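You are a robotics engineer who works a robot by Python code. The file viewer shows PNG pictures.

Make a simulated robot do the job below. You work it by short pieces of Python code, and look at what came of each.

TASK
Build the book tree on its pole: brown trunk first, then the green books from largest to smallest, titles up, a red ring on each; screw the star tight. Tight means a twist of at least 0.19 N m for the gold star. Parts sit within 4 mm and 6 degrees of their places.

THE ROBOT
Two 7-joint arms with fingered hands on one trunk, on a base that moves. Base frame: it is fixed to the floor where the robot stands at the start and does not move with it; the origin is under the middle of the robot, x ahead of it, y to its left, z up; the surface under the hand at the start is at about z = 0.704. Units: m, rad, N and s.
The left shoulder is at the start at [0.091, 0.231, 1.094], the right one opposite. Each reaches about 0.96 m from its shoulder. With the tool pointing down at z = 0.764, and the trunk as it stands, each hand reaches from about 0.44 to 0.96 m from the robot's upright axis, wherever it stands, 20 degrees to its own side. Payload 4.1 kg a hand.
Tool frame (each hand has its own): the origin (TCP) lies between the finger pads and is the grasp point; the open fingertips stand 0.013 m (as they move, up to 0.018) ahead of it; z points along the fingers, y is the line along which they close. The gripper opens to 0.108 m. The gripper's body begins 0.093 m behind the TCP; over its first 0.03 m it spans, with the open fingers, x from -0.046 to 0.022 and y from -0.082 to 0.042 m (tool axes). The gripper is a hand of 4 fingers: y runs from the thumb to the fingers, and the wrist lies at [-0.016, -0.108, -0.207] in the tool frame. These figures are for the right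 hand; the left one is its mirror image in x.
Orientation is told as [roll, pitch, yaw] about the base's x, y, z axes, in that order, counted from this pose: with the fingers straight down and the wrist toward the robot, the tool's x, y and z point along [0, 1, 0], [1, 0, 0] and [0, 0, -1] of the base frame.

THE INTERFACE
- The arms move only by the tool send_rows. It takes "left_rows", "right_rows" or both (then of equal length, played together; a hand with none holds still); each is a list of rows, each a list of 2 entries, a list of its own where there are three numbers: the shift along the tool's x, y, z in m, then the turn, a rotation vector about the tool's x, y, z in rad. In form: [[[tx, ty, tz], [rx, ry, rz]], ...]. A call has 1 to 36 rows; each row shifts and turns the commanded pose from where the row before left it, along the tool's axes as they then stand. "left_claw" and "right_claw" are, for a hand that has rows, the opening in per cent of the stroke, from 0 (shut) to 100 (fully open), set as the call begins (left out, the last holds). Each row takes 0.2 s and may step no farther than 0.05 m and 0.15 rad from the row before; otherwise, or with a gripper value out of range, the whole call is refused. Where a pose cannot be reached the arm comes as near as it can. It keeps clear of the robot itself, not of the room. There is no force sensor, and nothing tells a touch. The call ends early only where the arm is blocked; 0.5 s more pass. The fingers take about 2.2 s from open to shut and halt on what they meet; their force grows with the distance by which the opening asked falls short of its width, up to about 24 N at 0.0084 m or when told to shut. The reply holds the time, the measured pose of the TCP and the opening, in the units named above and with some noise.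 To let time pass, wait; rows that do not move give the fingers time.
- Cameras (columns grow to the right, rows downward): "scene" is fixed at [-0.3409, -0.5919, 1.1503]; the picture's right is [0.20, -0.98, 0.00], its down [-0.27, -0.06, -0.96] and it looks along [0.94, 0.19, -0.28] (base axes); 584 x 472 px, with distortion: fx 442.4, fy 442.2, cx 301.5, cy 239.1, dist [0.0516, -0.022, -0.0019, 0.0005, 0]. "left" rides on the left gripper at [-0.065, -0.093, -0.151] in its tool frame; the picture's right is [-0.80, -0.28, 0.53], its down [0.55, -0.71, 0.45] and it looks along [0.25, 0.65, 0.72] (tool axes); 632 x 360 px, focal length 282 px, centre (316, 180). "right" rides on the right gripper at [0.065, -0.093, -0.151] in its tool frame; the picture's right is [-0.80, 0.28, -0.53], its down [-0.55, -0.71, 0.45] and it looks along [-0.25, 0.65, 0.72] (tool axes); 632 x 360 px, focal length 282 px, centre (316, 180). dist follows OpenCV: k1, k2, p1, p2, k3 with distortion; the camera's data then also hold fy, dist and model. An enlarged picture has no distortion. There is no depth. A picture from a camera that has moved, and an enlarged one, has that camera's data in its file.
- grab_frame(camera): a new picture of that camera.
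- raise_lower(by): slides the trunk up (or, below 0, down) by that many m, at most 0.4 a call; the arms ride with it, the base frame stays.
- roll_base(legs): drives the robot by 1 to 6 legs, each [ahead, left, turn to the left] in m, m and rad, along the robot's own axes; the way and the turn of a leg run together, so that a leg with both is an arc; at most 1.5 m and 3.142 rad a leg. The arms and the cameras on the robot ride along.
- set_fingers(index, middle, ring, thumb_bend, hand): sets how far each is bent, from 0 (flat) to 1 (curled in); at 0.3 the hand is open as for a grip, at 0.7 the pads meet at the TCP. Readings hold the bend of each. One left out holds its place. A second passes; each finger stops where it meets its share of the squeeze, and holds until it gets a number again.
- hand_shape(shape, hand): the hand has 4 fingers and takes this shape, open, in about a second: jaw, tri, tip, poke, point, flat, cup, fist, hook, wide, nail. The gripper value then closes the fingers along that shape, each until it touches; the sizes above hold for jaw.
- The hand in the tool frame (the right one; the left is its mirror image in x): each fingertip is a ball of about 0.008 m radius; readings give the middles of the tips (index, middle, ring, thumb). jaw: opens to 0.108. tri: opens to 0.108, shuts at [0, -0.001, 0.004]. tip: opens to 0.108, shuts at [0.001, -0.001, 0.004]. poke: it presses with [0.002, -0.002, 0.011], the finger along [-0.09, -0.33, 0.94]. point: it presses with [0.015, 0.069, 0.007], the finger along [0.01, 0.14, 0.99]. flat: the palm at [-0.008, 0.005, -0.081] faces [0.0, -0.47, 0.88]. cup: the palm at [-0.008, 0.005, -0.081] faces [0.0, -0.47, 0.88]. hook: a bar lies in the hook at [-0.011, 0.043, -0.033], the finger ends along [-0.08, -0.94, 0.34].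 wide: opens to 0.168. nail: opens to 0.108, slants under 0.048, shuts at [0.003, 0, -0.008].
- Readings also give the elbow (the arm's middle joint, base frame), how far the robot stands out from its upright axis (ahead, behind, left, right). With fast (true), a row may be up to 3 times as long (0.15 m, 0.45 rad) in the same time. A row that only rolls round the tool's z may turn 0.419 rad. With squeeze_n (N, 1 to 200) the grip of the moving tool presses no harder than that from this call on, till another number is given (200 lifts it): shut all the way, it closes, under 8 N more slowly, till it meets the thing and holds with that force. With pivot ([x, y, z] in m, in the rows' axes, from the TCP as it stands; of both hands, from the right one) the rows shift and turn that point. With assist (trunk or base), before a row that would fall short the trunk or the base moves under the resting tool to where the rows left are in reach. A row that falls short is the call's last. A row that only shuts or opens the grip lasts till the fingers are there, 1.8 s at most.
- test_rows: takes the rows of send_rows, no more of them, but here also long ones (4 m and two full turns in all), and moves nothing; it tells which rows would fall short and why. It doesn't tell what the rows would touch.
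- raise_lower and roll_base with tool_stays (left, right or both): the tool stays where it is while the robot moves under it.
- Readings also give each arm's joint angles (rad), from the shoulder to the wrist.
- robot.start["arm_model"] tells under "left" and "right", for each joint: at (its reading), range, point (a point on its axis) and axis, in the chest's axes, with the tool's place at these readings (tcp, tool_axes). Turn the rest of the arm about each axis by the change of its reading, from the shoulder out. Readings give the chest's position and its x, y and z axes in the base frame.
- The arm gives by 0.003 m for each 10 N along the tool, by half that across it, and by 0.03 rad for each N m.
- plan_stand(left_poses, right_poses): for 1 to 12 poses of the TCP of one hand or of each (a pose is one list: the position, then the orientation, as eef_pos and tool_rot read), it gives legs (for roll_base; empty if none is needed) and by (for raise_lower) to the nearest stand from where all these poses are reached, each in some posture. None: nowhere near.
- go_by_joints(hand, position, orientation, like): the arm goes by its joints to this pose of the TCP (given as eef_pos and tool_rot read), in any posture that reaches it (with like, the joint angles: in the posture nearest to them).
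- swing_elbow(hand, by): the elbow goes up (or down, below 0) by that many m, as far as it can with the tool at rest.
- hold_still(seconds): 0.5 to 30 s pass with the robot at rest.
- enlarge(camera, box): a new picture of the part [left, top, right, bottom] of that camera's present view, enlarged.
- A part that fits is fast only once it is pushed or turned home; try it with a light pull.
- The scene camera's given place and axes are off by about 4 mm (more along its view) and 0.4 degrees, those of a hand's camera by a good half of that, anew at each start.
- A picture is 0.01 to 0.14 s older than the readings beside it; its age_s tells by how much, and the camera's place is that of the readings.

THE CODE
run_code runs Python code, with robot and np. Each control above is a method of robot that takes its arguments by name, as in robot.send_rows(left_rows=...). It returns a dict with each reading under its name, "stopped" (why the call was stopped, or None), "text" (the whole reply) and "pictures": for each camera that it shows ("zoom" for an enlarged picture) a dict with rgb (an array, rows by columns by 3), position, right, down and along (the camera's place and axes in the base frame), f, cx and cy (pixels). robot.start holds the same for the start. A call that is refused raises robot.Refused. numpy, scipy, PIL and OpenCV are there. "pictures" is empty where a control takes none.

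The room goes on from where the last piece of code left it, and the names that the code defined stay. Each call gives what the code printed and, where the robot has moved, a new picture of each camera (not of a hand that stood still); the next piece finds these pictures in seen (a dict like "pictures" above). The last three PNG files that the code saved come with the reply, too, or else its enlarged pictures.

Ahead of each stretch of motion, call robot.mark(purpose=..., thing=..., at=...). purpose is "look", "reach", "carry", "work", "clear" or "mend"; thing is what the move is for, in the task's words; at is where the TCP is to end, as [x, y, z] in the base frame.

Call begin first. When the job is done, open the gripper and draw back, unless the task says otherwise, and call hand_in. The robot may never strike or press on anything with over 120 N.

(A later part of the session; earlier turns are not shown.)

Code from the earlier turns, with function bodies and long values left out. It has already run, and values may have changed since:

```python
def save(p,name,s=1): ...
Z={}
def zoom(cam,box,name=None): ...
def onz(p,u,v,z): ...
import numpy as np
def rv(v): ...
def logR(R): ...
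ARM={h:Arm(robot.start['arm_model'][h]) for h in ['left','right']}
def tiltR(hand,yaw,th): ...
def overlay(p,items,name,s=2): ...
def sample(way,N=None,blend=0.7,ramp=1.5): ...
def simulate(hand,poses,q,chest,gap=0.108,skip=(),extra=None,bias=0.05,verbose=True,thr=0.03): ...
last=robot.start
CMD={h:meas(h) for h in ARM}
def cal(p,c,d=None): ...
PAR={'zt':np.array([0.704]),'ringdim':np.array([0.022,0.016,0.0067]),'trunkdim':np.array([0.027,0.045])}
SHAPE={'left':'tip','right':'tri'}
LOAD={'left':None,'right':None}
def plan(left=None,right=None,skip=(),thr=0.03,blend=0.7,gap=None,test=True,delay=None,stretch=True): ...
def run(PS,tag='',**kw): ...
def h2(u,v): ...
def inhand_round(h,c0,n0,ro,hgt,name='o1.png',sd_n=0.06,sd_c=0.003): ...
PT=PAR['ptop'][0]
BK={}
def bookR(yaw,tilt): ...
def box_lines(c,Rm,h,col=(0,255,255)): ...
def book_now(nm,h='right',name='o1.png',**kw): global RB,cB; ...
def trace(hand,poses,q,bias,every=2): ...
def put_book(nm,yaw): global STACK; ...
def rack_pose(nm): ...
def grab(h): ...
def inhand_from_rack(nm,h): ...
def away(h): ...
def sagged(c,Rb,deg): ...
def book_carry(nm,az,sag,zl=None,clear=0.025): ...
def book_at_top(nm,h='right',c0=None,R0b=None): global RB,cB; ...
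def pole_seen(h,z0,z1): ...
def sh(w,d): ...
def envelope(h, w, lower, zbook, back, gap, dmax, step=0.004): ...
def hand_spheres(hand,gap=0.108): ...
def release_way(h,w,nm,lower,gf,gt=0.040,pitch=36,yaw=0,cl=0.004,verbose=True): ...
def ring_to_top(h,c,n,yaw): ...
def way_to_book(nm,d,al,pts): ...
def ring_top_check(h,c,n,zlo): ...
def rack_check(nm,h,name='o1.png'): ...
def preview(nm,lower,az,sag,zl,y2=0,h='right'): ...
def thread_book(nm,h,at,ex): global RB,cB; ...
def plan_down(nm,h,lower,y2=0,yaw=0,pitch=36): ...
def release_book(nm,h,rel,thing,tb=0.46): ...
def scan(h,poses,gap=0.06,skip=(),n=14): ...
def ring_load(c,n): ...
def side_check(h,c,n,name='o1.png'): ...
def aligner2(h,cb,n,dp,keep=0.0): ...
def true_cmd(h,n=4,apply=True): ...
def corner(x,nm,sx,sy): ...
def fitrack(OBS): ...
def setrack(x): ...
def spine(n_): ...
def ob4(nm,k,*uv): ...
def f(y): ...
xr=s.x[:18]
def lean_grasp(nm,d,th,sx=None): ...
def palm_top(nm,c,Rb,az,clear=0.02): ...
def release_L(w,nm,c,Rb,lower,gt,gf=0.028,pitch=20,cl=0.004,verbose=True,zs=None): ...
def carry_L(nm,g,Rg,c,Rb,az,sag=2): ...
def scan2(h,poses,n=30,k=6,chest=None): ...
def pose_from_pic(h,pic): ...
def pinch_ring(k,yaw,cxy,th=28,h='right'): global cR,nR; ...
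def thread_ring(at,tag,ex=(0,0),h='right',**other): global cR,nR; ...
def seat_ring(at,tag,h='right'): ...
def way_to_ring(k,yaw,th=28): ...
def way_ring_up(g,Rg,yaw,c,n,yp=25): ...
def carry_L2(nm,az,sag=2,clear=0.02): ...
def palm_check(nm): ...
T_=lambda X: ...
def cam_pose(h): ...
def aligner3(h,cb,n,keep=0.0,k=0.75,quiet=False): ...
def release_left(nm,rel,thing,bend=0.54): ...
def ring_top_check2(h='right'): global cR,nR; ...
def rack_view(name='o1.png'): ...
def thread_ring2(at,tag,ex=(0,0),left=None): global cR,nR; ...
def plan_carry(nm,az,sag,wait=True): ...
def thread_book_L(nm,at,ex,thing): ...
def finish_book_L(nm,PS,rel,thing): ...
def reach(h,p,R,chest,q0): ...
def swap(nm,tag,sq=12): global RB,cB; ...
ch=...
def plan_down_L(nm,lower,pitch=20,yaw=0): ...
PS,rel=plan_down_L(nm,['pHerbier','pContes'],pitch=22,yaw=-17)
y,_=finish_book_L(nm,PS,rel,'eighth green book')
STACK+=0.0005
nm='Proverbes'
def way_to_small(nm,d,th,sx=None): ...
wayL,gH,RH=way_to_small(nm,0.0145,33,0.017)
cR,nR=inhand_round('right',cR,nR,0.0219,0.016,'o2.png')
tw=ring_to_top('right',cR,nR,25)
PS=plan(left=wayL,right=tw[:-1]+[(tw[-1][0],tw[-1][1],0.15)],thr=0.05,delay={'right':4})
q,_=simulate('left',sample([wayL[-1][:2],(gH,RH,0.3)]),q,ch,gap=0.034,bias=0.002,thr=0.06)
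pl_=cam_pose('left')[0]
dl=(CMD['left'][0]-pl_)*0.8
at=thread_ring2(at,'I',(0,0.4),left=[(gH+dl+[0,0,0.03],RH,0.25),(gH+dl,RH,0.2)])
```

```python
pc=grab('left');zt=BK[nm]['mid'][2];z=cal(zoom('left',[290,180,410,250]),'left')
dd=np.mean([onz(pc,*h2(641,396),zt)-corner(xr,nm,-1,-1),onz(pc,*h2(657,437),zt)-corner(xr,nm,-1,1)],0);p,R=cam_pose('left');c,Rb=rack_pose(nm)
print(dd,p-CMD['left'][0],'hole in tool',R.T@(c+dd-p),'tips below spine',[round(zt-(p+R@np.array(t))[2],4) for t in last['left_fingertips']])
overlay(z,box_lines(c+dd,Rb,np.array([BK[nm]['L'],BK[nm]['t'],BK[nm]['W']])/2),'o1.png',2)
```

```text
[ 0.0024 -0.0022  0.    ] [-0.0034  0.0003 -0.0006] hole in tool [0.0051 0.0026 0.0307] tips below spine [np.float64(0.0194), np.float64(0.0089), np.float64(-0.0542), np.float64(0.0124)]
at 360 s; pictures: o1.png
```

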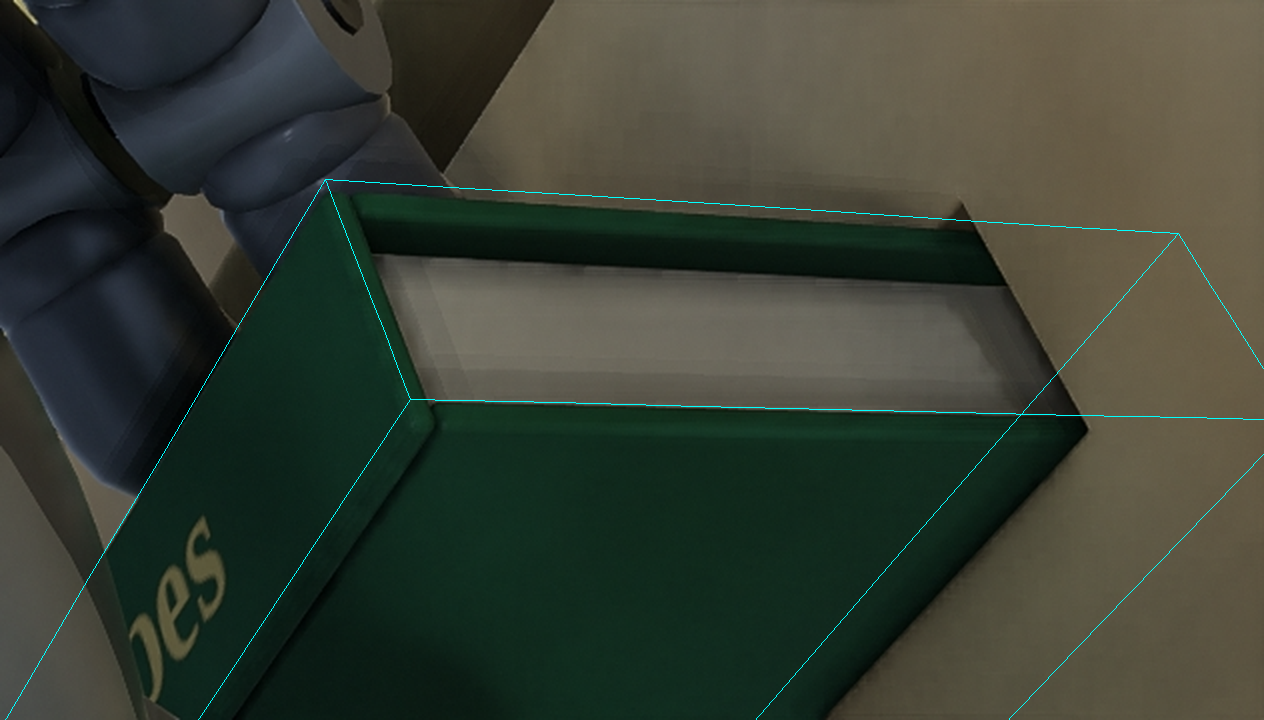

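```python
BK[nm]['mid']+=dd*[0.9,0.6,0]
if seat_ring(at,'I'):
    swap(nm,nm,10)
    p0,R_=CMD['right'];aw=away('right');pl,Rl=CMD['left']
    wayR=[(p0+aw*0.04+[0,0,0.018],R_,0.45),(p0+aw*0.085+[0,0,0.04],R_,0.8),(np.array([0.53,-0.37,1.11]),tiltR('right',15,28))]
    PS=plan(right=wayR,left=[(pl+[0,0,0.03],Rl,0.35),(pl+[0,0.005,0.11],Rl,0.8)],thr=0.03,skip=['table','rackL'],gap={'right':0.074},blend=0.5)
    robot.mark(purpose='carry',thing='smallest green book out of the rack (right hand draws back)',at=PS['left'][-1][0].tolist())
    run(PS,'lift'+nm);book_now(nm,'left');print(last['left_fingertips'])
```

```text
right 5 rows err 0.0000 margin 0.61 maxdq 0.01 end q [ 1.7   1.07 -1.24  1.9  -1.43  0.9  -2.13] elbow [ 0.35 -0.64  1.21]
     [('load', 'pole', -0.001, 0)]
arm-arm 0.227 at 4
right [ 0.4775 -0.1748  1.0567] [0.475 0.008 0.437] gap 0.0351 q [ 1.7   1.06 -1.24  1.91 -1.45  0.9  -2.11] elbow [ 0.35 -0.64  1.21]
    off cmd [ 0.3 -0.6 -1.6] [0.09 0.02 0.04]
t 361.3 chest [-0.0349, -0.1903, 1.0735] base [-0.0382, -0.1895, -0.003]
right top centre [ 2.2 -4.4 -3.5] n [ 0.4543 -0.0063 -0.8908] tilt from prior 0.3 deg inliers 46 27
above seat 2.7 mm
left [ 0.7431 -0.0648  0.7682] [ 0.572 -0.001 -1.67 ] gap 0.0133 q [ 1.53  0.82 -2.09  1.32  0.21  0.32  0.64] elbow [0.4  0.21 1.11]
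    off cmd [-0.7  0.5 -0.6] [-0.03  0.23  0.14]
right [ 0.4776 -0.1729  1.0573] [0.476 0.01  0.435] gap 0.0751 q [ 1.7   1.06 -1.24  1.91 -1.45  0.9  -2.11] elbow [ 0.35 -0.64  1.21]
    off cmd [ 0.4  1.3 -1. ] [ 0.09  0.15 -0.08]
t 363.4 chest [-0.0346, -0.1903, 1.0734] base [-0.0382, -0.1895, -0.003]
[[-0.0094, 0.0126, 0.004], [0.009, 0.0127, 0.0036], [0.0271, -0.0073, -0.0664], [0.0, -0.0156, 0.0036]] [[0.0003, 0.0447, 0.0044], [-0.0096, -0.0041, -0.0517], [-0.0275, -0.0082, -0.0598], [-0.0053, -0.0447, 0.0029]]
left 8 rows err 0.0000 margin 0.36 maxdq 0.05 end q [ 1.77  0.88 -2.21  1.37  0.2   0.42  0.79] elbow [0.38 0.21 1.2 ]
     []
right 8 rows err 0.0000 margin 0.46 maxdq 0.10 end q [ 1.54  1.45 -1.13  1.77 -1.16  1.01 -2.54] elbow [ 0.24 -0.74  1.2 ]
     [('hand', 'pAlmanach', 0.007, 0), ('hand', 'pring1.042', 0.011, 0), ('hand', 'pole', 0.019, 0), ('hand', 'pring1.008', 0.03, 0)]
arm-arm 0.217 at 0
every row is in reach
left [ 0.7429 -0.0607  0.8805] [ 0.572 -0.001 -1.67 ] gap 0.0132 q [ 1.78  0.89 -2.23  1.4   0.24  0.41  0.76] elbow [0.38 0.21 1.2 ]
    off cmd [-0.9 -0.4  1.7] [-0.03  0.23  0.14]
right [ 0.5282 -0.37    1.1089] [0.489 0.006 0.263] gap 0.0748 q [ 1.55  1.45 -1.14  1.79 -1.17  1.   -2.52] elbow [ 0.23 -0.75  1.2 ]
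    off cmd [-1.8  0.  -1.1] [-0.07  0.34  0.07]
t 365.6 chest [-0.0351, -0.1919, 1.0743] base [-0.0382, -0.1895, -0.003]
Proverbes pts 93 inl 91 c [ 3.8 -1.1 27. ] +- [0.2 0.3 0.6] turn [-1.8 -1.8 -1.1] dims [91.7 16.2 67.9]
[[-0.0094, 0.0126, 0.004], [0.0092, 0.0119, 0.0041], [0.0275, -0.0035, -0.0707], [0.0, -0.0156, 0.0036]]
at 366 s; pictures: scene, right, left, o2.png, o1.png
```

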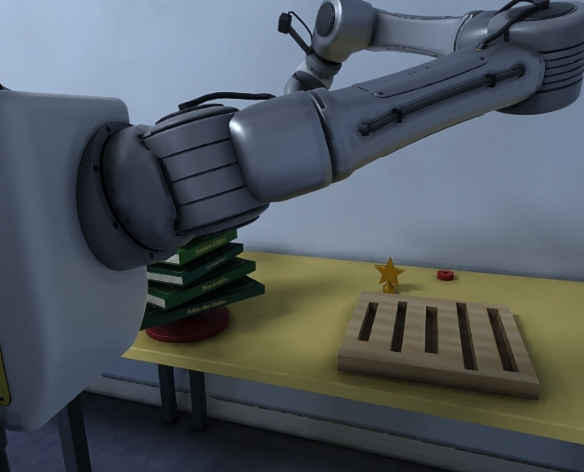

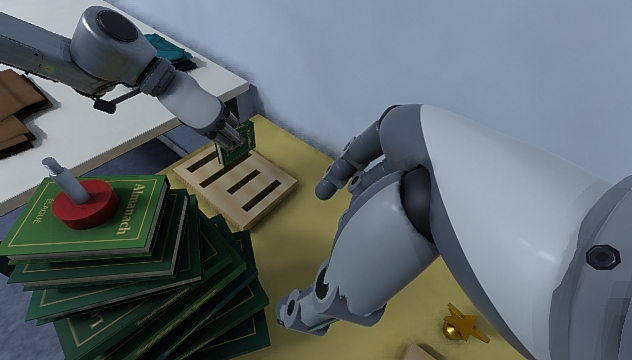

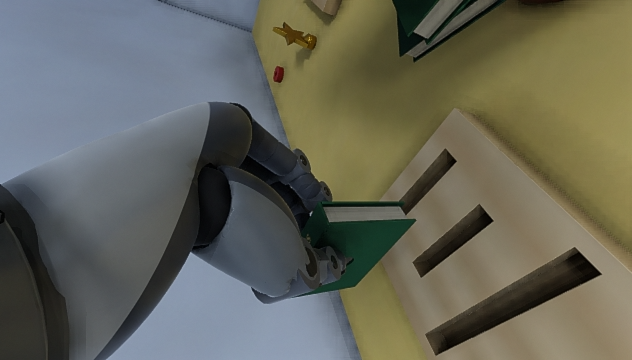

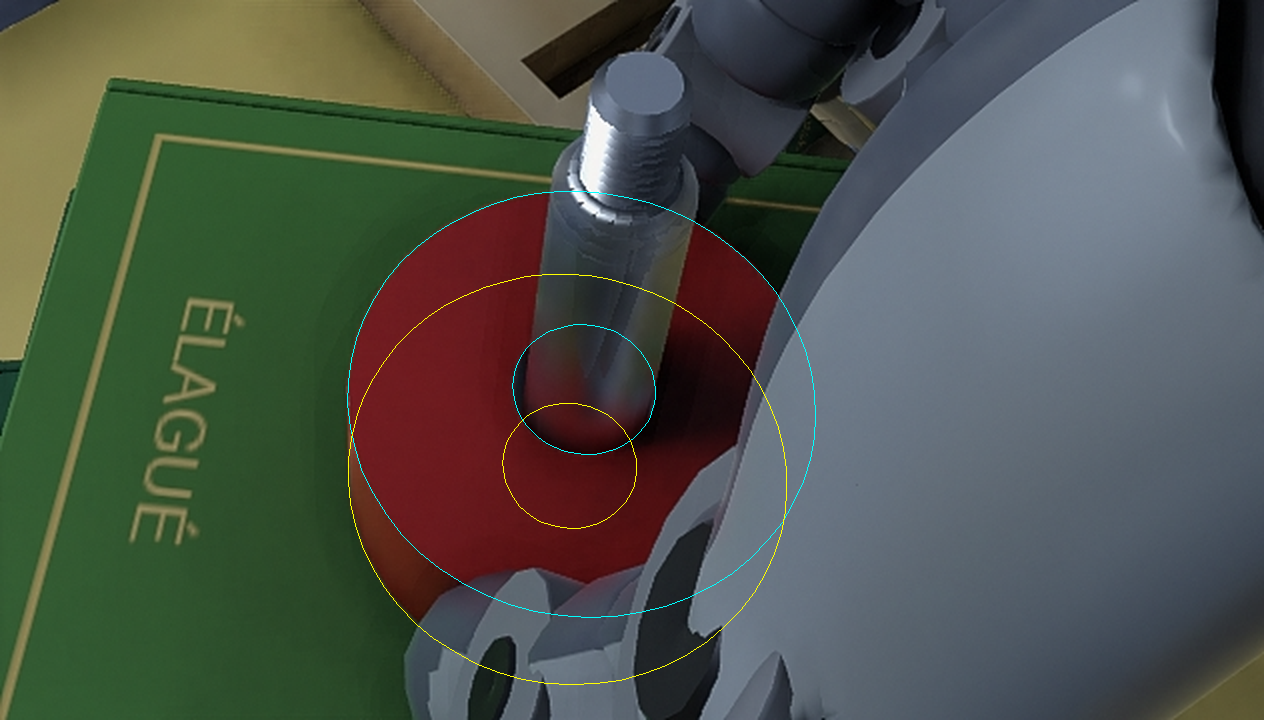

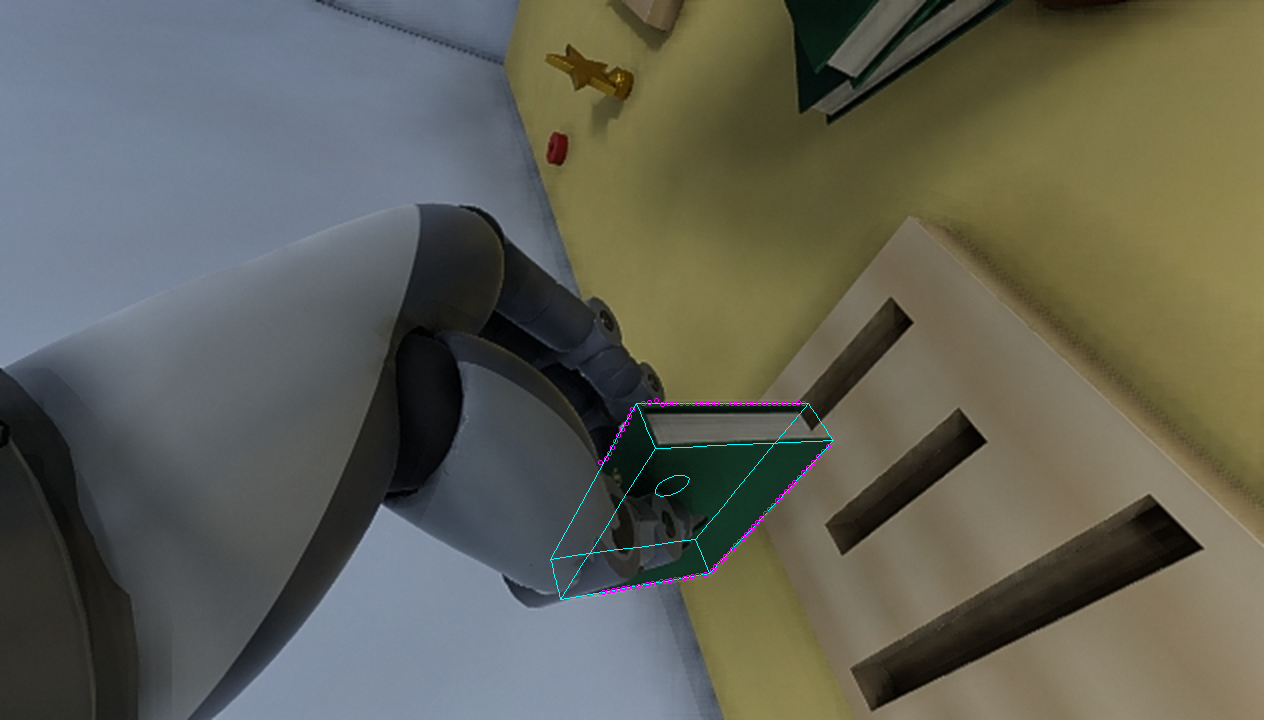

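```python
for az in (-110,-120,-128):
    wayL,cE,RE=carry_L2(nm,az,2);print('az',az)
    q,_=simulate('left',sample([CMD['left']]+wayL),np.array(last['left_joint angles']),ch,gap=0.013,bias=0.002,thr=0.04,extra=LOAD['left'])
    w0,rel=release_L((wayL[-1][0]-[0,0,0.01],wayL[-1][1]),nm,cE,RE,['pAlmanach','pHerbier','pring1.042'],0.0156,pitch=20,gf=0.027,cl=0.003)
    simulate('left',sample([wayL[-1][:2],w0]+rel,blend=0.3),q,ch,gap=(0.027,0.0156),bias=0.002,thr=0.03)
```

```text
az -110
left 19 rows err 0.0000 margin 0.35 maxdq 0.15 end q [ 1.54  1.06 -1.78  1.91  0.97  1.37  0.71] elbow [0.35 0.28 1.14]
     [('hand', 'pole', 0.015, 18), ('load', 'pole', 0.019, 18)]
underside above ring (mm) [26, 19, 16, 12, 7, 3, -1] pole room [9, 12, 16, 21, 31, 39, 63] grip depth 0.020
left 12 rows err 0.0000 margin 0.61 maxdq 0.04 end q [ 1.6   1.13 -1.93  1.75  0.69  1.36  0.86] elbow [0.34 0.3  1.16]
     [('hand', 'pAlmanach', 0.003, 6), ('hand', 'pring1.042', 0.003, 4), ('hand', 'pole', 0.007, 6), ('hand', 'pring1.008', 0.029, 3), ('hand', 'pHerbier', 0.029, 2)]
az -120
left 20 rows err 0.0000 margin 0.34 maxdq 0.17 end q [ 1.58  0.96 -1.83  1.75  0.91  1.53  0.86] elbow [0.38 0.25 1.15]
     [('hand', 'pole', 0.014, 19), ('load', 'pole', 0.019, 19)]
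underside above ring (mm) [24, 19, 16, 9, 4, 0, -1] pole room [9, 12, 16, 21, 31, 39, 62] grip depth 0.020
left 12 rows err 0.0000 margin 0.44 maxdq 0.04 end q [ 1.61  0.99 -1.96  1.54  0.64  1.57  0.95] elbow [0.37 0.25 1.16]
     [('hand', 'pAlmanach', 0.002, 7), ('hand', 'pring1.042', 0.003, 4), ('hand', 'pole', 0.007, 6), ('hand', 'pring1.008', 0.028, 7), ('hand', 'pHerbier', 0.03, 8)]
az -128
left 21 rows err 0.0000 margin 0.19 maxdq 0.18 end q [ 1.6   0.88 -1.85  1.63  0.88  1.67  0.96] elbow [0.39 0.22 1.14]
     [('hand', 'pole', 0.014, 20), ('load', 'pole', 0.019, 20)]
underside above ring (mm) [24, 19, 16, 8, 3, -1, -1] pole room [9, 12, 16, 21, 31, 39, 62] grip depth 0.020
left 12 rows err 0.0000 margin 0.27 maxdq 0.04 end q [ 1.61  0.87 -1.97  1.37  0.62  1.74  1.02] elbow [0.39 0.22 1.14]
     [('hand', 'pring1.042', 0.003, 4), ('hand', 'pAlmanach', 0.003, 8), ('hand', 'pole', 0.007, 6), ('hand', 'pring1.008', 0.028, 7)]
at 366 s; pictures: none, as the robot has not moved
```

```python
wayL,cE,RE=carry_L2(nm,-118,2,clear=0.016);PS=plan(left=wayL,thr=0.04)
robot.mark(purpose='carry',thing='smallest green book to the pole top, title up',at=PS['left'][-1][0].tolist())
run(PS,'carry'+nm);cB,RB=cE,RE;book_now(nm,'left');book_now(nm,'left',coarse=False);print(last['left_fingertips']);_=palm_check(nm)
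at=aligner3('left',cB-RB[:,1]*BK[nm]['t']/2,RB[:,1])
```

```text
left 20 rows err 0.0000 margin 0.34 maxdq 0.16 end q [ 1.56  0.98 -1.82  1.77  0.91  1.51  0.83] elbow [0.37 0.25 1.14]
     [('hand', 'pole', 0.012, 19), ('load', 'pole', 0.015, 19), ('hand', 'pring1.042', 0.038, 19)]
arm-arm 0.149 at 19
every row is in reach
left [ 0.4822 -0.1507  1.1328] [ 1.736 -1.561  2.49 ] gap 0.0135 q [ 1.57  0.98 -1.84  1.79  0.92  1.52  0.81] elbow [0.37 0.25 1.15]
    off cmd [ 0.  -1.3 -0.5] [0.28 0.38 0.13]
t 370.1 chest [-0.0362, -0.1907, 1.0748] base [-0.0382, -0.1895, -0.003]
Proverbes pts 82 inl 79 c [ 5.2 -2.  27.4] +- [0.2 0.3 0.6] turn [ 0.3  1.6 -1.2] dims [91.7 16.2 67.9]
Proverbes pts 83 inl 79 c [ 5.2 -2.  27.4] +- [0.2 0.3 0.6] turn [ 0. -0.  0.] dims [91.7 16.2 67.9]
[[-0.0088, 0.0133, 0.0039], [0.0106, 0.0115, 0.0039], [0.0275, -0.0035, -0.0707], [0.0, -0.0156, 0.0036]]
left cam: right [-0.95 -0.1  -0.29] down [ 0.28 -0.66 -0.7 ] px/mm 9.0 | right cam: right [ 0.52 -0.85  0.09] down [-0.61 -0.45 -0.65] px/mm 9.2
left pole offset 1.62 mm along [ 0.99 -0.14] width 12.0
right pole offset -1.45 mm along [-0.99  0.12] width 12.0
left aim - CMD (mm) [-0.  -0.1 -0.3]  reading - aim [ 0.  -1.3 -0.2]
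hole off axis (mm) [ 0.9 -2.2] z 1.1228 tilt 1.7 deg
hole off axis (mm) [-0.1 -0.2] z 1.1207 tilt 1.6 deg CMD-pose [ 1.  -0.7  2.6]
at 370 s; pictures: scene, left, o1.png, o2.png
```

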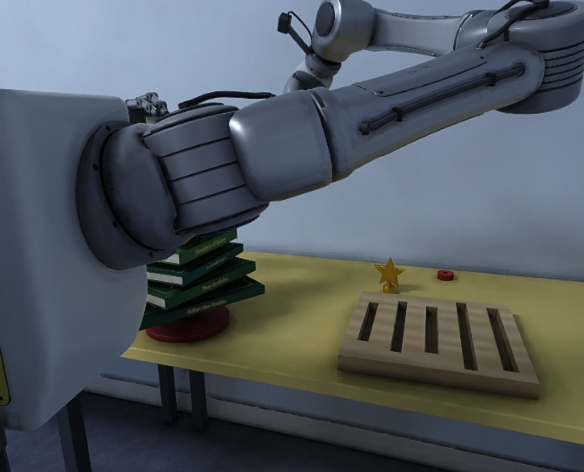

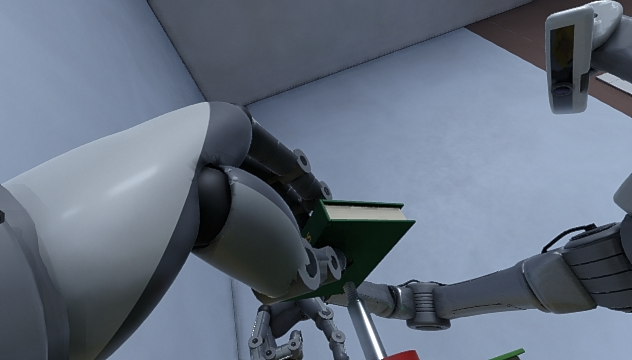

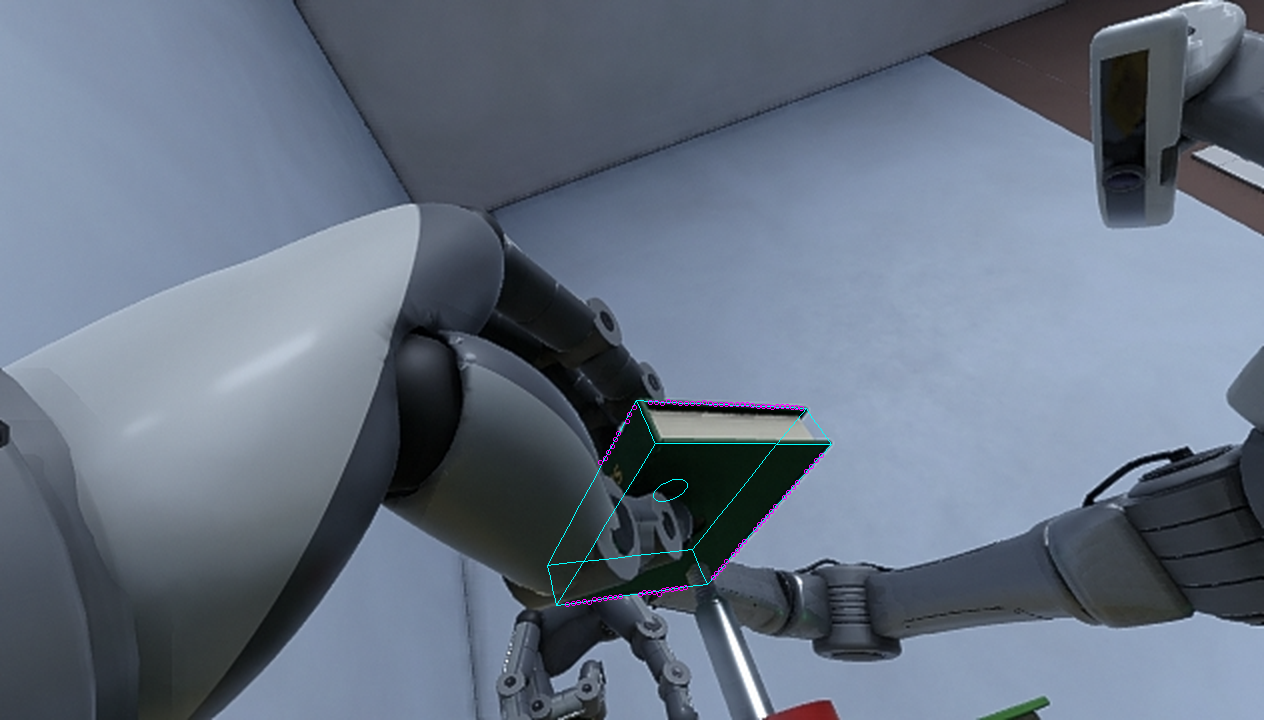

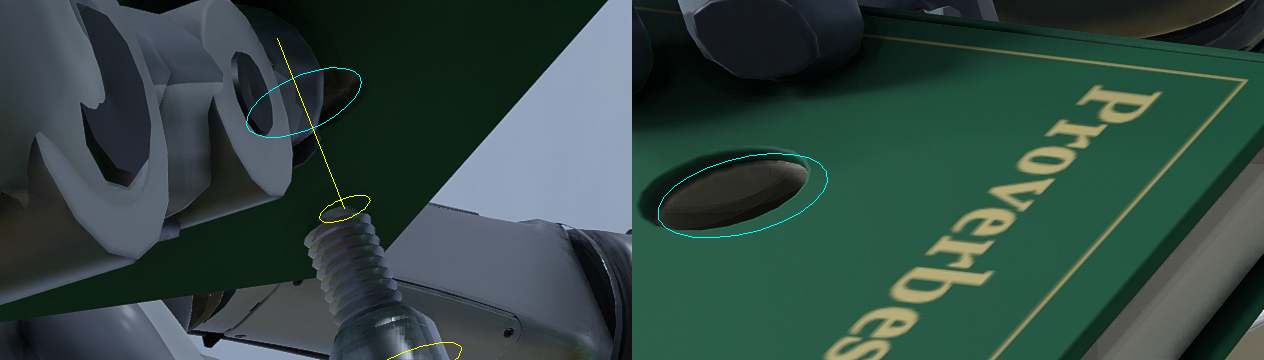

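```python
ex=np.array([1.5,-0.2]);robot.mark(purpose='carry',thing='smallest green book down the pole',at=at(STACK+0.026)[0].tolist())
PS=plan(left=[sh(at(PT+0.006,0.1),ex),sh(at(STACK+0.0255,0.13),ex)],blend=0.3,test=False,thr=0.02);run(PS,'in'+nm);book_now(nm,'left',coarse=False)
_=aligner3('left',cB-RB[:,1]*BK[nm]['t']/2,RB[:,1]);p,R=cam_pose('left');dp=(CMD['left'][0]-p)*0.75
w0,rel=release_L((CMD['left'][0]-dp,CMD['left'][1]),nm,cB,RB,['pAlmanach','pHerbier','pring1.042'],0.0156,pitch=20,gf=0.027,cl=0.003);rel=[(a+dp,b_,c_) for a,b_,c_ in rel];print(w0[0]+dp-CMD['left'][0])
save(zoom('right',[0,110,160,240]),'o2.png',2)
```

```text
left 9 rows err 0.0000 margin 0.44 maxdq 0.01 end q [ 1.51  0.93 -1.85  1.72  0.87  1.56  0.77] elbow [0.38 0.25 1.12]
     [('load', 'pole', -0.014, 6), ('hand', 'pring1.042', 0.009, 8), ('hand', 'pAlmanach', 0.009, 8), ('hand', 'pole', 0.009, 3)]
arm-arm 0.146 at 5
left [ 0.4831 -0.1499  1.094 ] [ 1.816 -1.53   2.408] gap 0.0134 q [ 1.53  0.95 -1.87  1.75  0.88  1.57  0.75] elbow [0.38 0.25 1.13]
    off cmd [-0.3 -0.9 -1.3] [0.1  0.31 0.01]
t 372.4 chest [-0.0352, -0.191, 1.0707] base [-0.0382, -0.1895, -0.003]
Proverbes pts 71 inl 68 c [ 5.2 -2.3 27. ] +- [0.2 0.4 0.7] turn [-0.1  0.3 -0.5] dims [91.7 16.2 67.9]
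hole off axis (mm) [0.8 1.7] z 1.0825 tilt 0.6 deg CMD-pose [ 1.6 -2.1  2.9]
underside above ring (mm) [20, 18, 14, 8, 3, 0, -1] pole room [10, 13, 12, 11, 20, 27, 50] grip depth 0.019
[ 0.     0.    -0.007]
at 372 s; pictures: scene, left, o1.png, o2.png
```

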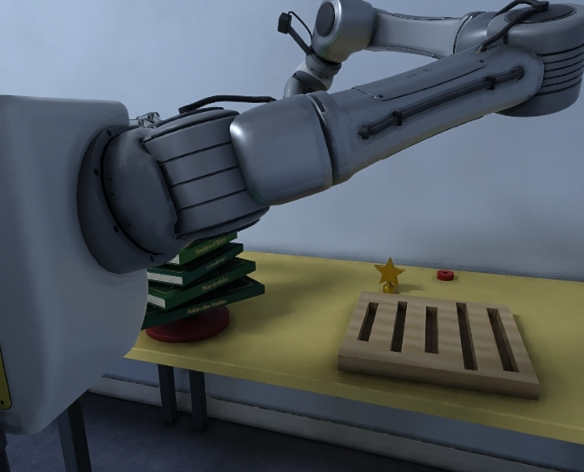

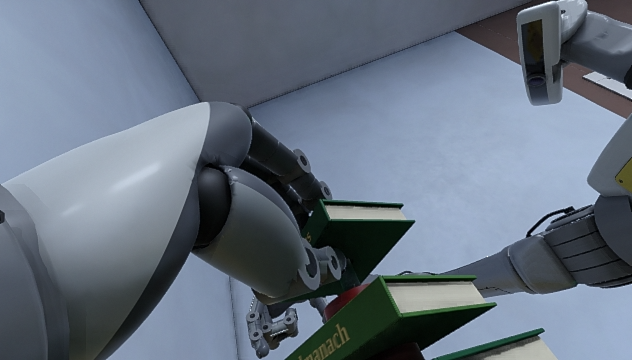

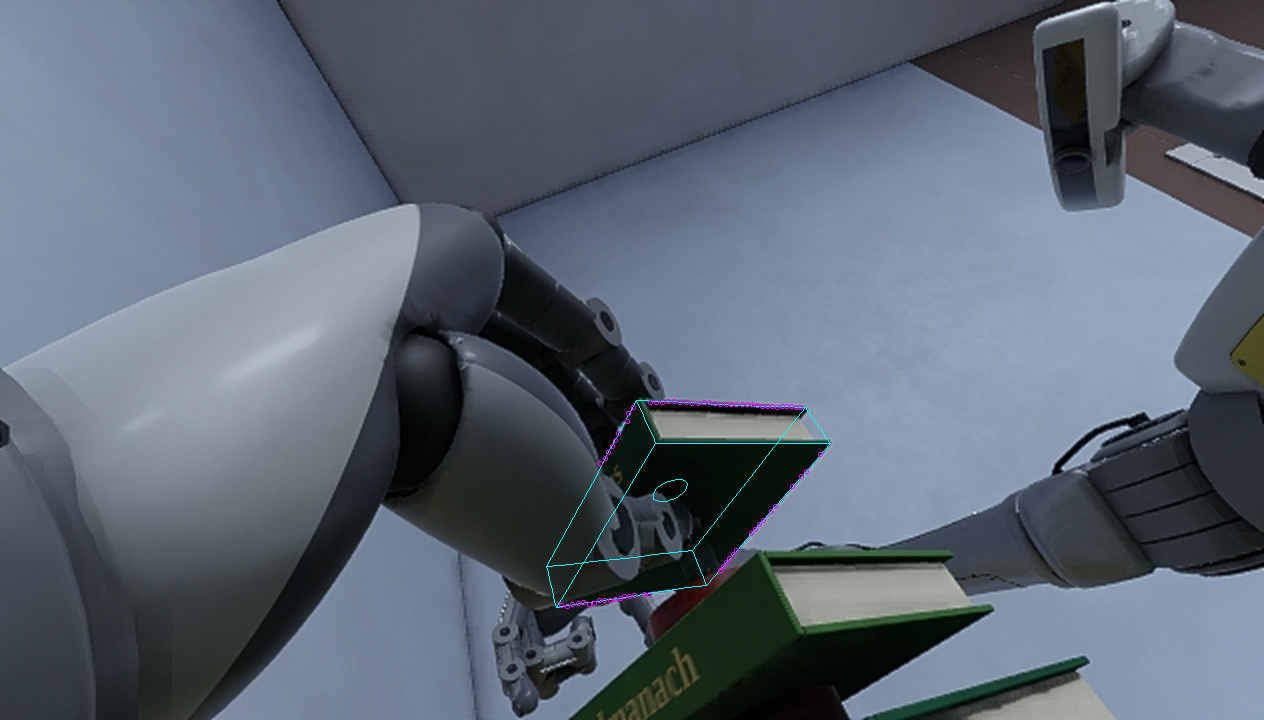

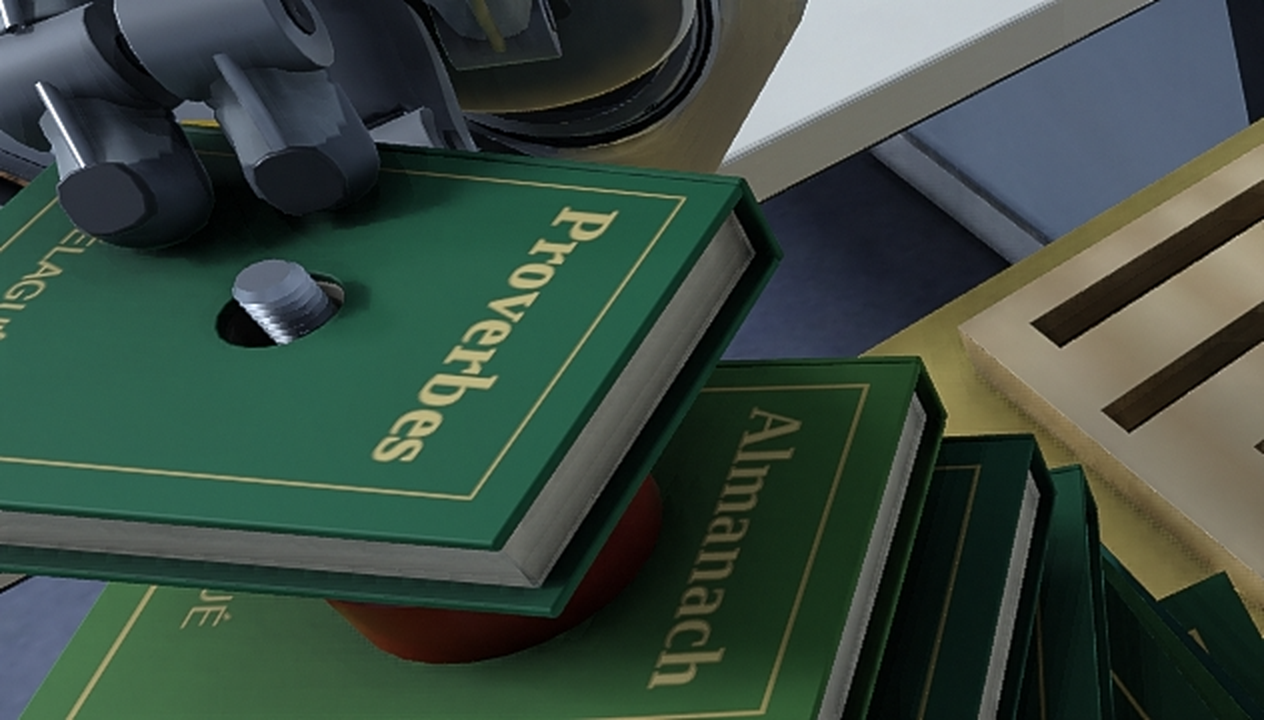

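```python
PS=plan(left=[(w0[0]+dp+[0,0,0.001],w0[1],0.15)],thr=0.01,test=False)
y,_=finish_book_L(nm,PS,rel,'smallest green book')
```

```text
left 3 rows err 0.0000 margin 0.43 maxdq 0.01 end q [ 1.52  0.93 -1.87  1.72  0.87  1.57  0.76] elbow [0.38 0.24 1.12]
     [('load', 'pole', -0.014, 0), ('hand', 'pring1.042', 0.004, 2), ('hand', 'pAlmanach', 0.005, 2), ('hand', 'pole', 0.009, 0)]
arm-arm 0.147 at 0
left [ 0.4844 -0.1507  1.0884] [ 1.818 -1.531  2.404] gap 0.0134 q [ 1.52  0.94 -1.87  1.73  0.87  1.57  0.75] elbow [0.38 0.24 1.12]
    off cmd [ 1.  -1.7 -0.9] [ 0.13  0.36 -0.1 ]
t 373.5 chest [-0.0351, -0.191, 1.0707] base [-0.0382, -0.1895, -0.003]
yaw 119.34151181626466 underside over ring 19.6
[[-0.0088, 0.0242, 0.0037], [0.0101, 0.0231, 0.0041], [0.0275, -0.0035, -0.0707], [0.0, -0.0169, 0.003]]
left 10 rows err 0.0000 margin 0.44 maxdq 0.04 end q [ 1.62  1.   -1.98  1.57  0.66  1.56  0.91] elbow [0.36 0.26 1.16]
     []
arm-arm 0.198 at 4
left [ 0.5061 -0.1069  1.0696] [ 0.128 -1.23  -2.196] gap 0.031 q [ 1.61  1.01 -1.97  1.58  0.65  1.56  0.9 ] elbow [0.36 0.26 1.16]
    off cmd [ 0.3 -0.1  1.6] [-0.12  0.06 -0.04]
t 377.3 chest [-0.0357, -0.1904, 1.0759] base [-0.0382, -0.1895, -0.003]
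Proverbes pts 107 inl 76 c [ 473.8 -172.9 1067.5] +- [0.2 0.3 0.3] turn [-0.2 -1.6 13. ] dims [91.7 16.2 67.9]
yaw 117.3 tilt 1.6  z off 1.2 mm
at 377 s; pictures: scene, left, o2.png
```

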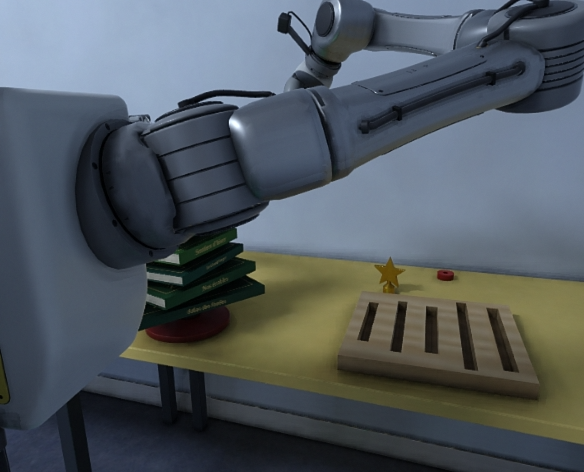

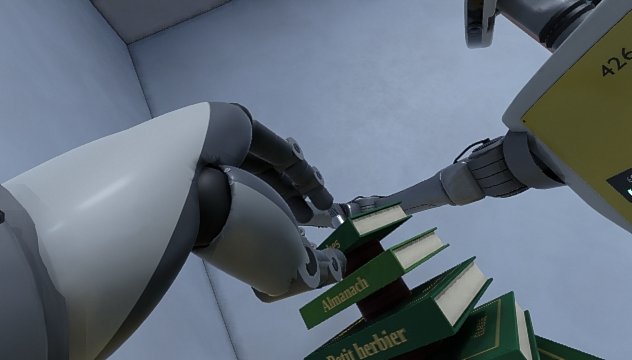

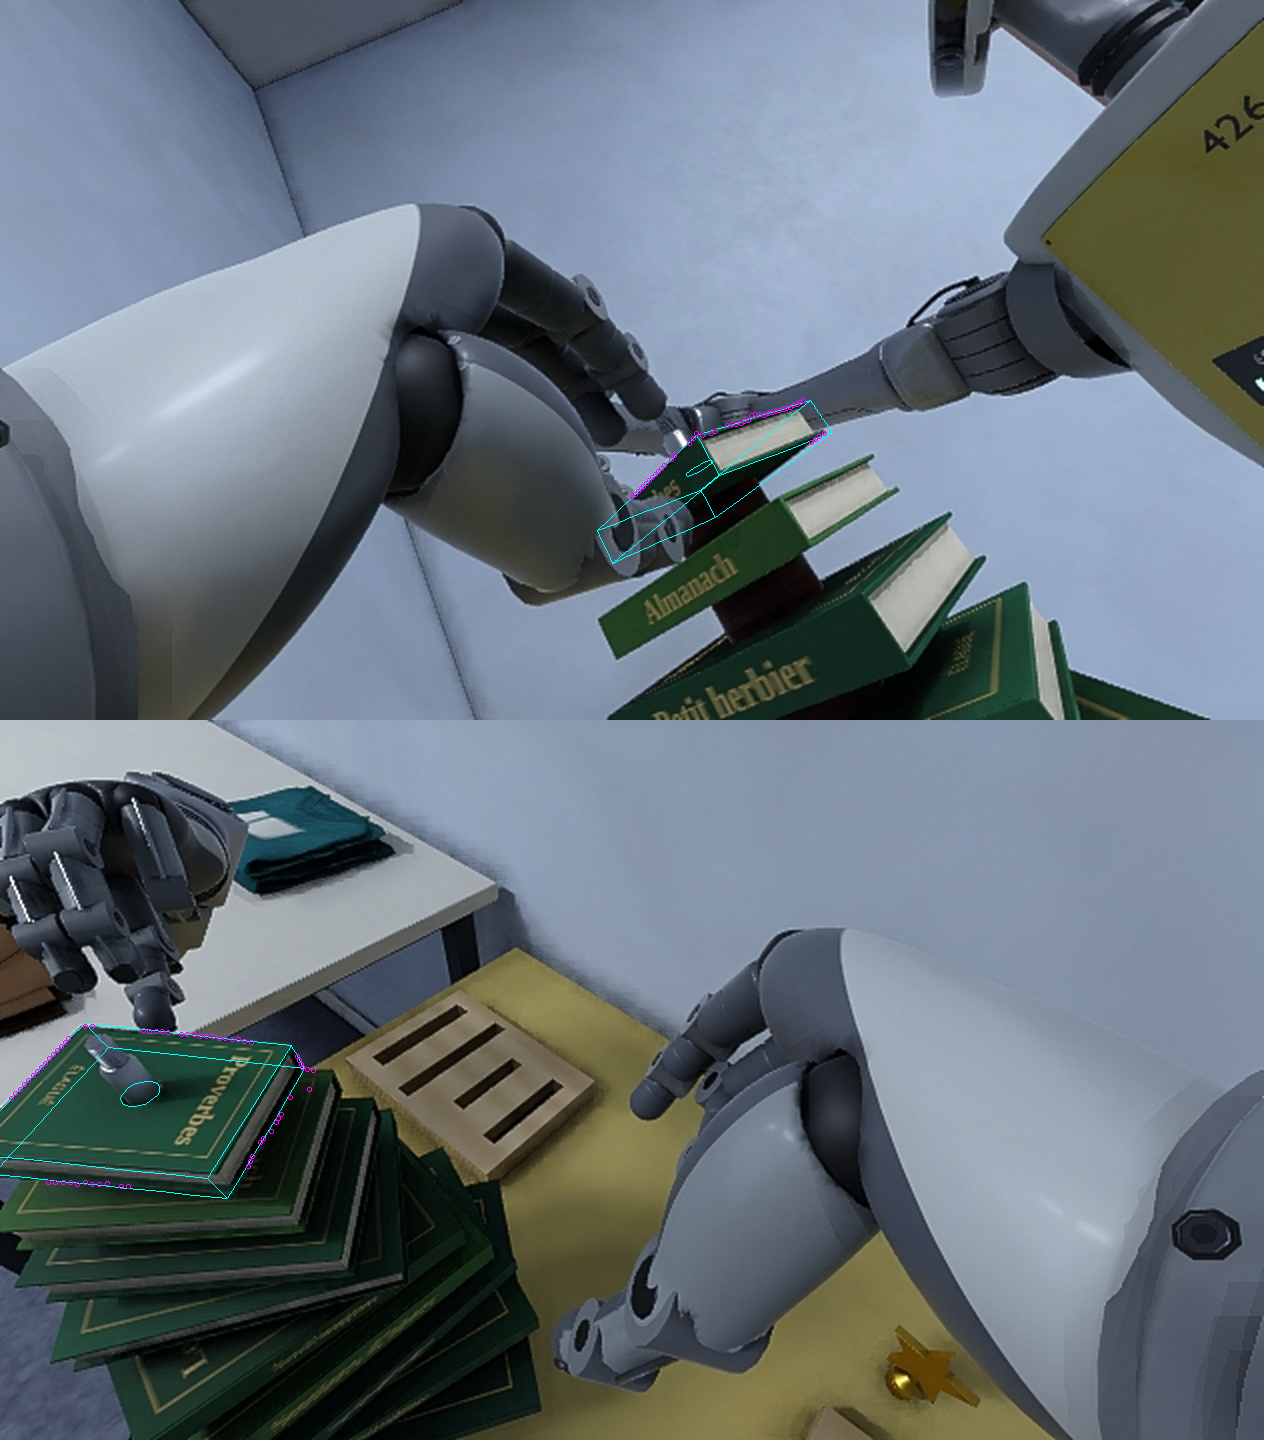

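```python
put_book('Proverbes',118);STACK+=0.001;print(STACK)
Z['RS4z']=zoom('right',[420,285,520,360]);Z['SS']=zoom('scene',[365,250,415,300])
for k,n_ in(('RS3z','o1.png'),('RS4z','o2.png'),('RS1z','o3.png')): save(Z[k],n_,2)
SHAPE['right']='jaw';ch=np.array(last['chest position'])
def stroke_sim(dch,z=1.155,y0=410,y1=50,q0=None,bias=0.002):
    c=ch+np.array(dch);q=np.array(q0 if q0 is not None else [1.2,1.0,-1.2,1.8,-1.2,1.1,-2.5]);Q=[];E=[]
    q,e,P=ARM['right'].ik(np.r_[PAR['pole'],z],bookR(y0,0),q,c,it=60,bias=bias)
    for y in np.arange(y0,y1-1,-10):
        q,e,P=ARM['right'].ik(np.r_[PAR['pole'],z],bookR(y,0),q,c,it=14,bias=bias);Q.append(q);E.append(e)
    Q=np.array(Q);print(dch,'err %.4f'%max(E),'min',np.round(Q.min(0),2),'max',np.round(Q.max(0),2),'end-start',np.round(Q[-1]-Q[0],2));return Q
for dz in (0.2,0.28,0.35):
    for d in ([0.07,-0.05],[0.07,0.0],[0.1,-0.02]): stroke_sim(d+[dz])
SHAPE['right']='tip'
```

```text
1.0753427098921187
[0.07, -0.05, 0.2] err 0.0000 min [ 1.7   0.28 -2.48  1.34 -1.9  -0.12 -2.23] max [ 2.58  0.83 -1.24  2.21 -0.33  2.    2.98] end-start [ 0.88 -0.2  -1.23  0.13  1.47 -1.23  5.19]
[0.07, 0.0, 0.2] err 0.0000 min [ 1.63  0.41 -2.55  1.47 -1.9  -0.11 -2.31] max [ 2.57  0.97 -1.21  2.26 -0.46  2.    2.98] end-start [ 0.94 -0.22 -1.34  0.11  1.31 -1.21  5.28]
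[0.1, -0.02, 0.2] err 0.0000 min [ 1.69  0.35 -2.53  1.52 -1.88 -0.18 -2.16] max [ 2.63  0.91 -1.22  2.33 -0.36  2.    2.96] end-start [ 0.94 -0.21 -1.31  0.13  1.44 -1.31  5.12]
[0.07, -0.05, 0.28] err 0.0000 min [ 1.51  0.22 -2.52  1.32 -2.11 -0.34 -2.15] max [ 2.44  0.78 -1.3   2.22 -0.36  1.99  2.97] end-start [ 0.86 -0.28 -1.2   0.11  1.65 -1.42  5.12]
[0.07, 0.0, 0.28] err 0.0240 min [ 1.49  0.34 -2.53  1.46 -2.12 -0.23 -2.23] max [ 2.36  0.91 -1.27  2.24 -0.54  1.99  2.99] end-start [ 0.86 -0.25 -1.24  0.01  1.44 -1.28  5.22]
[0.1, -0.02, 0.28] err 0.0000 min [ 1.49  0.28 -2.53  1.51 -2.11 -0.46 -2.08] max [ 2.41  0.86 -1.28  2.39 -0.17  2.    2.98] end-start [ 0.83 -0.24 -1.2   0.15  1.86 -1.58  4.76]
[0.07, -0.05, 0.35] err 0.0000 min [ 0.45 -0.09 -1.5   1.28 -2.8   0.81 -2.11] max [ 1.63  0.7  -0.28  2.17 -1.11  2.    2.98] end-start [-1.   -0.75  1.08  0.07 -0.61  0.9   5.09]
[0.07, 0.0, 0.35] err 0.0000 min [ 1.22  0.29 -2.53  1.41 -2.33 -0.56 -2.19] max [ 2.15  0.83 -1.26  2.31 -0.17  2.    2.9 ] end-start [ 0.75 -0.24 -1.16  0.13  2.   -1.6   4.7 ]
[0.1, -0.02, 0.35] err 0.0014 min [ 0.39 -0.03 -1.5   1.46 -2.74  0.86 -2.06] max [ 1.61  0.76 -0.3   2.29 -1.12  2.01  3.  ] end-start [-1.02 -0.75  1.07  0.06 -0.52  0.89  5.06]
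at 377 s; pictures: o1.png, o2.png, o3.png
```

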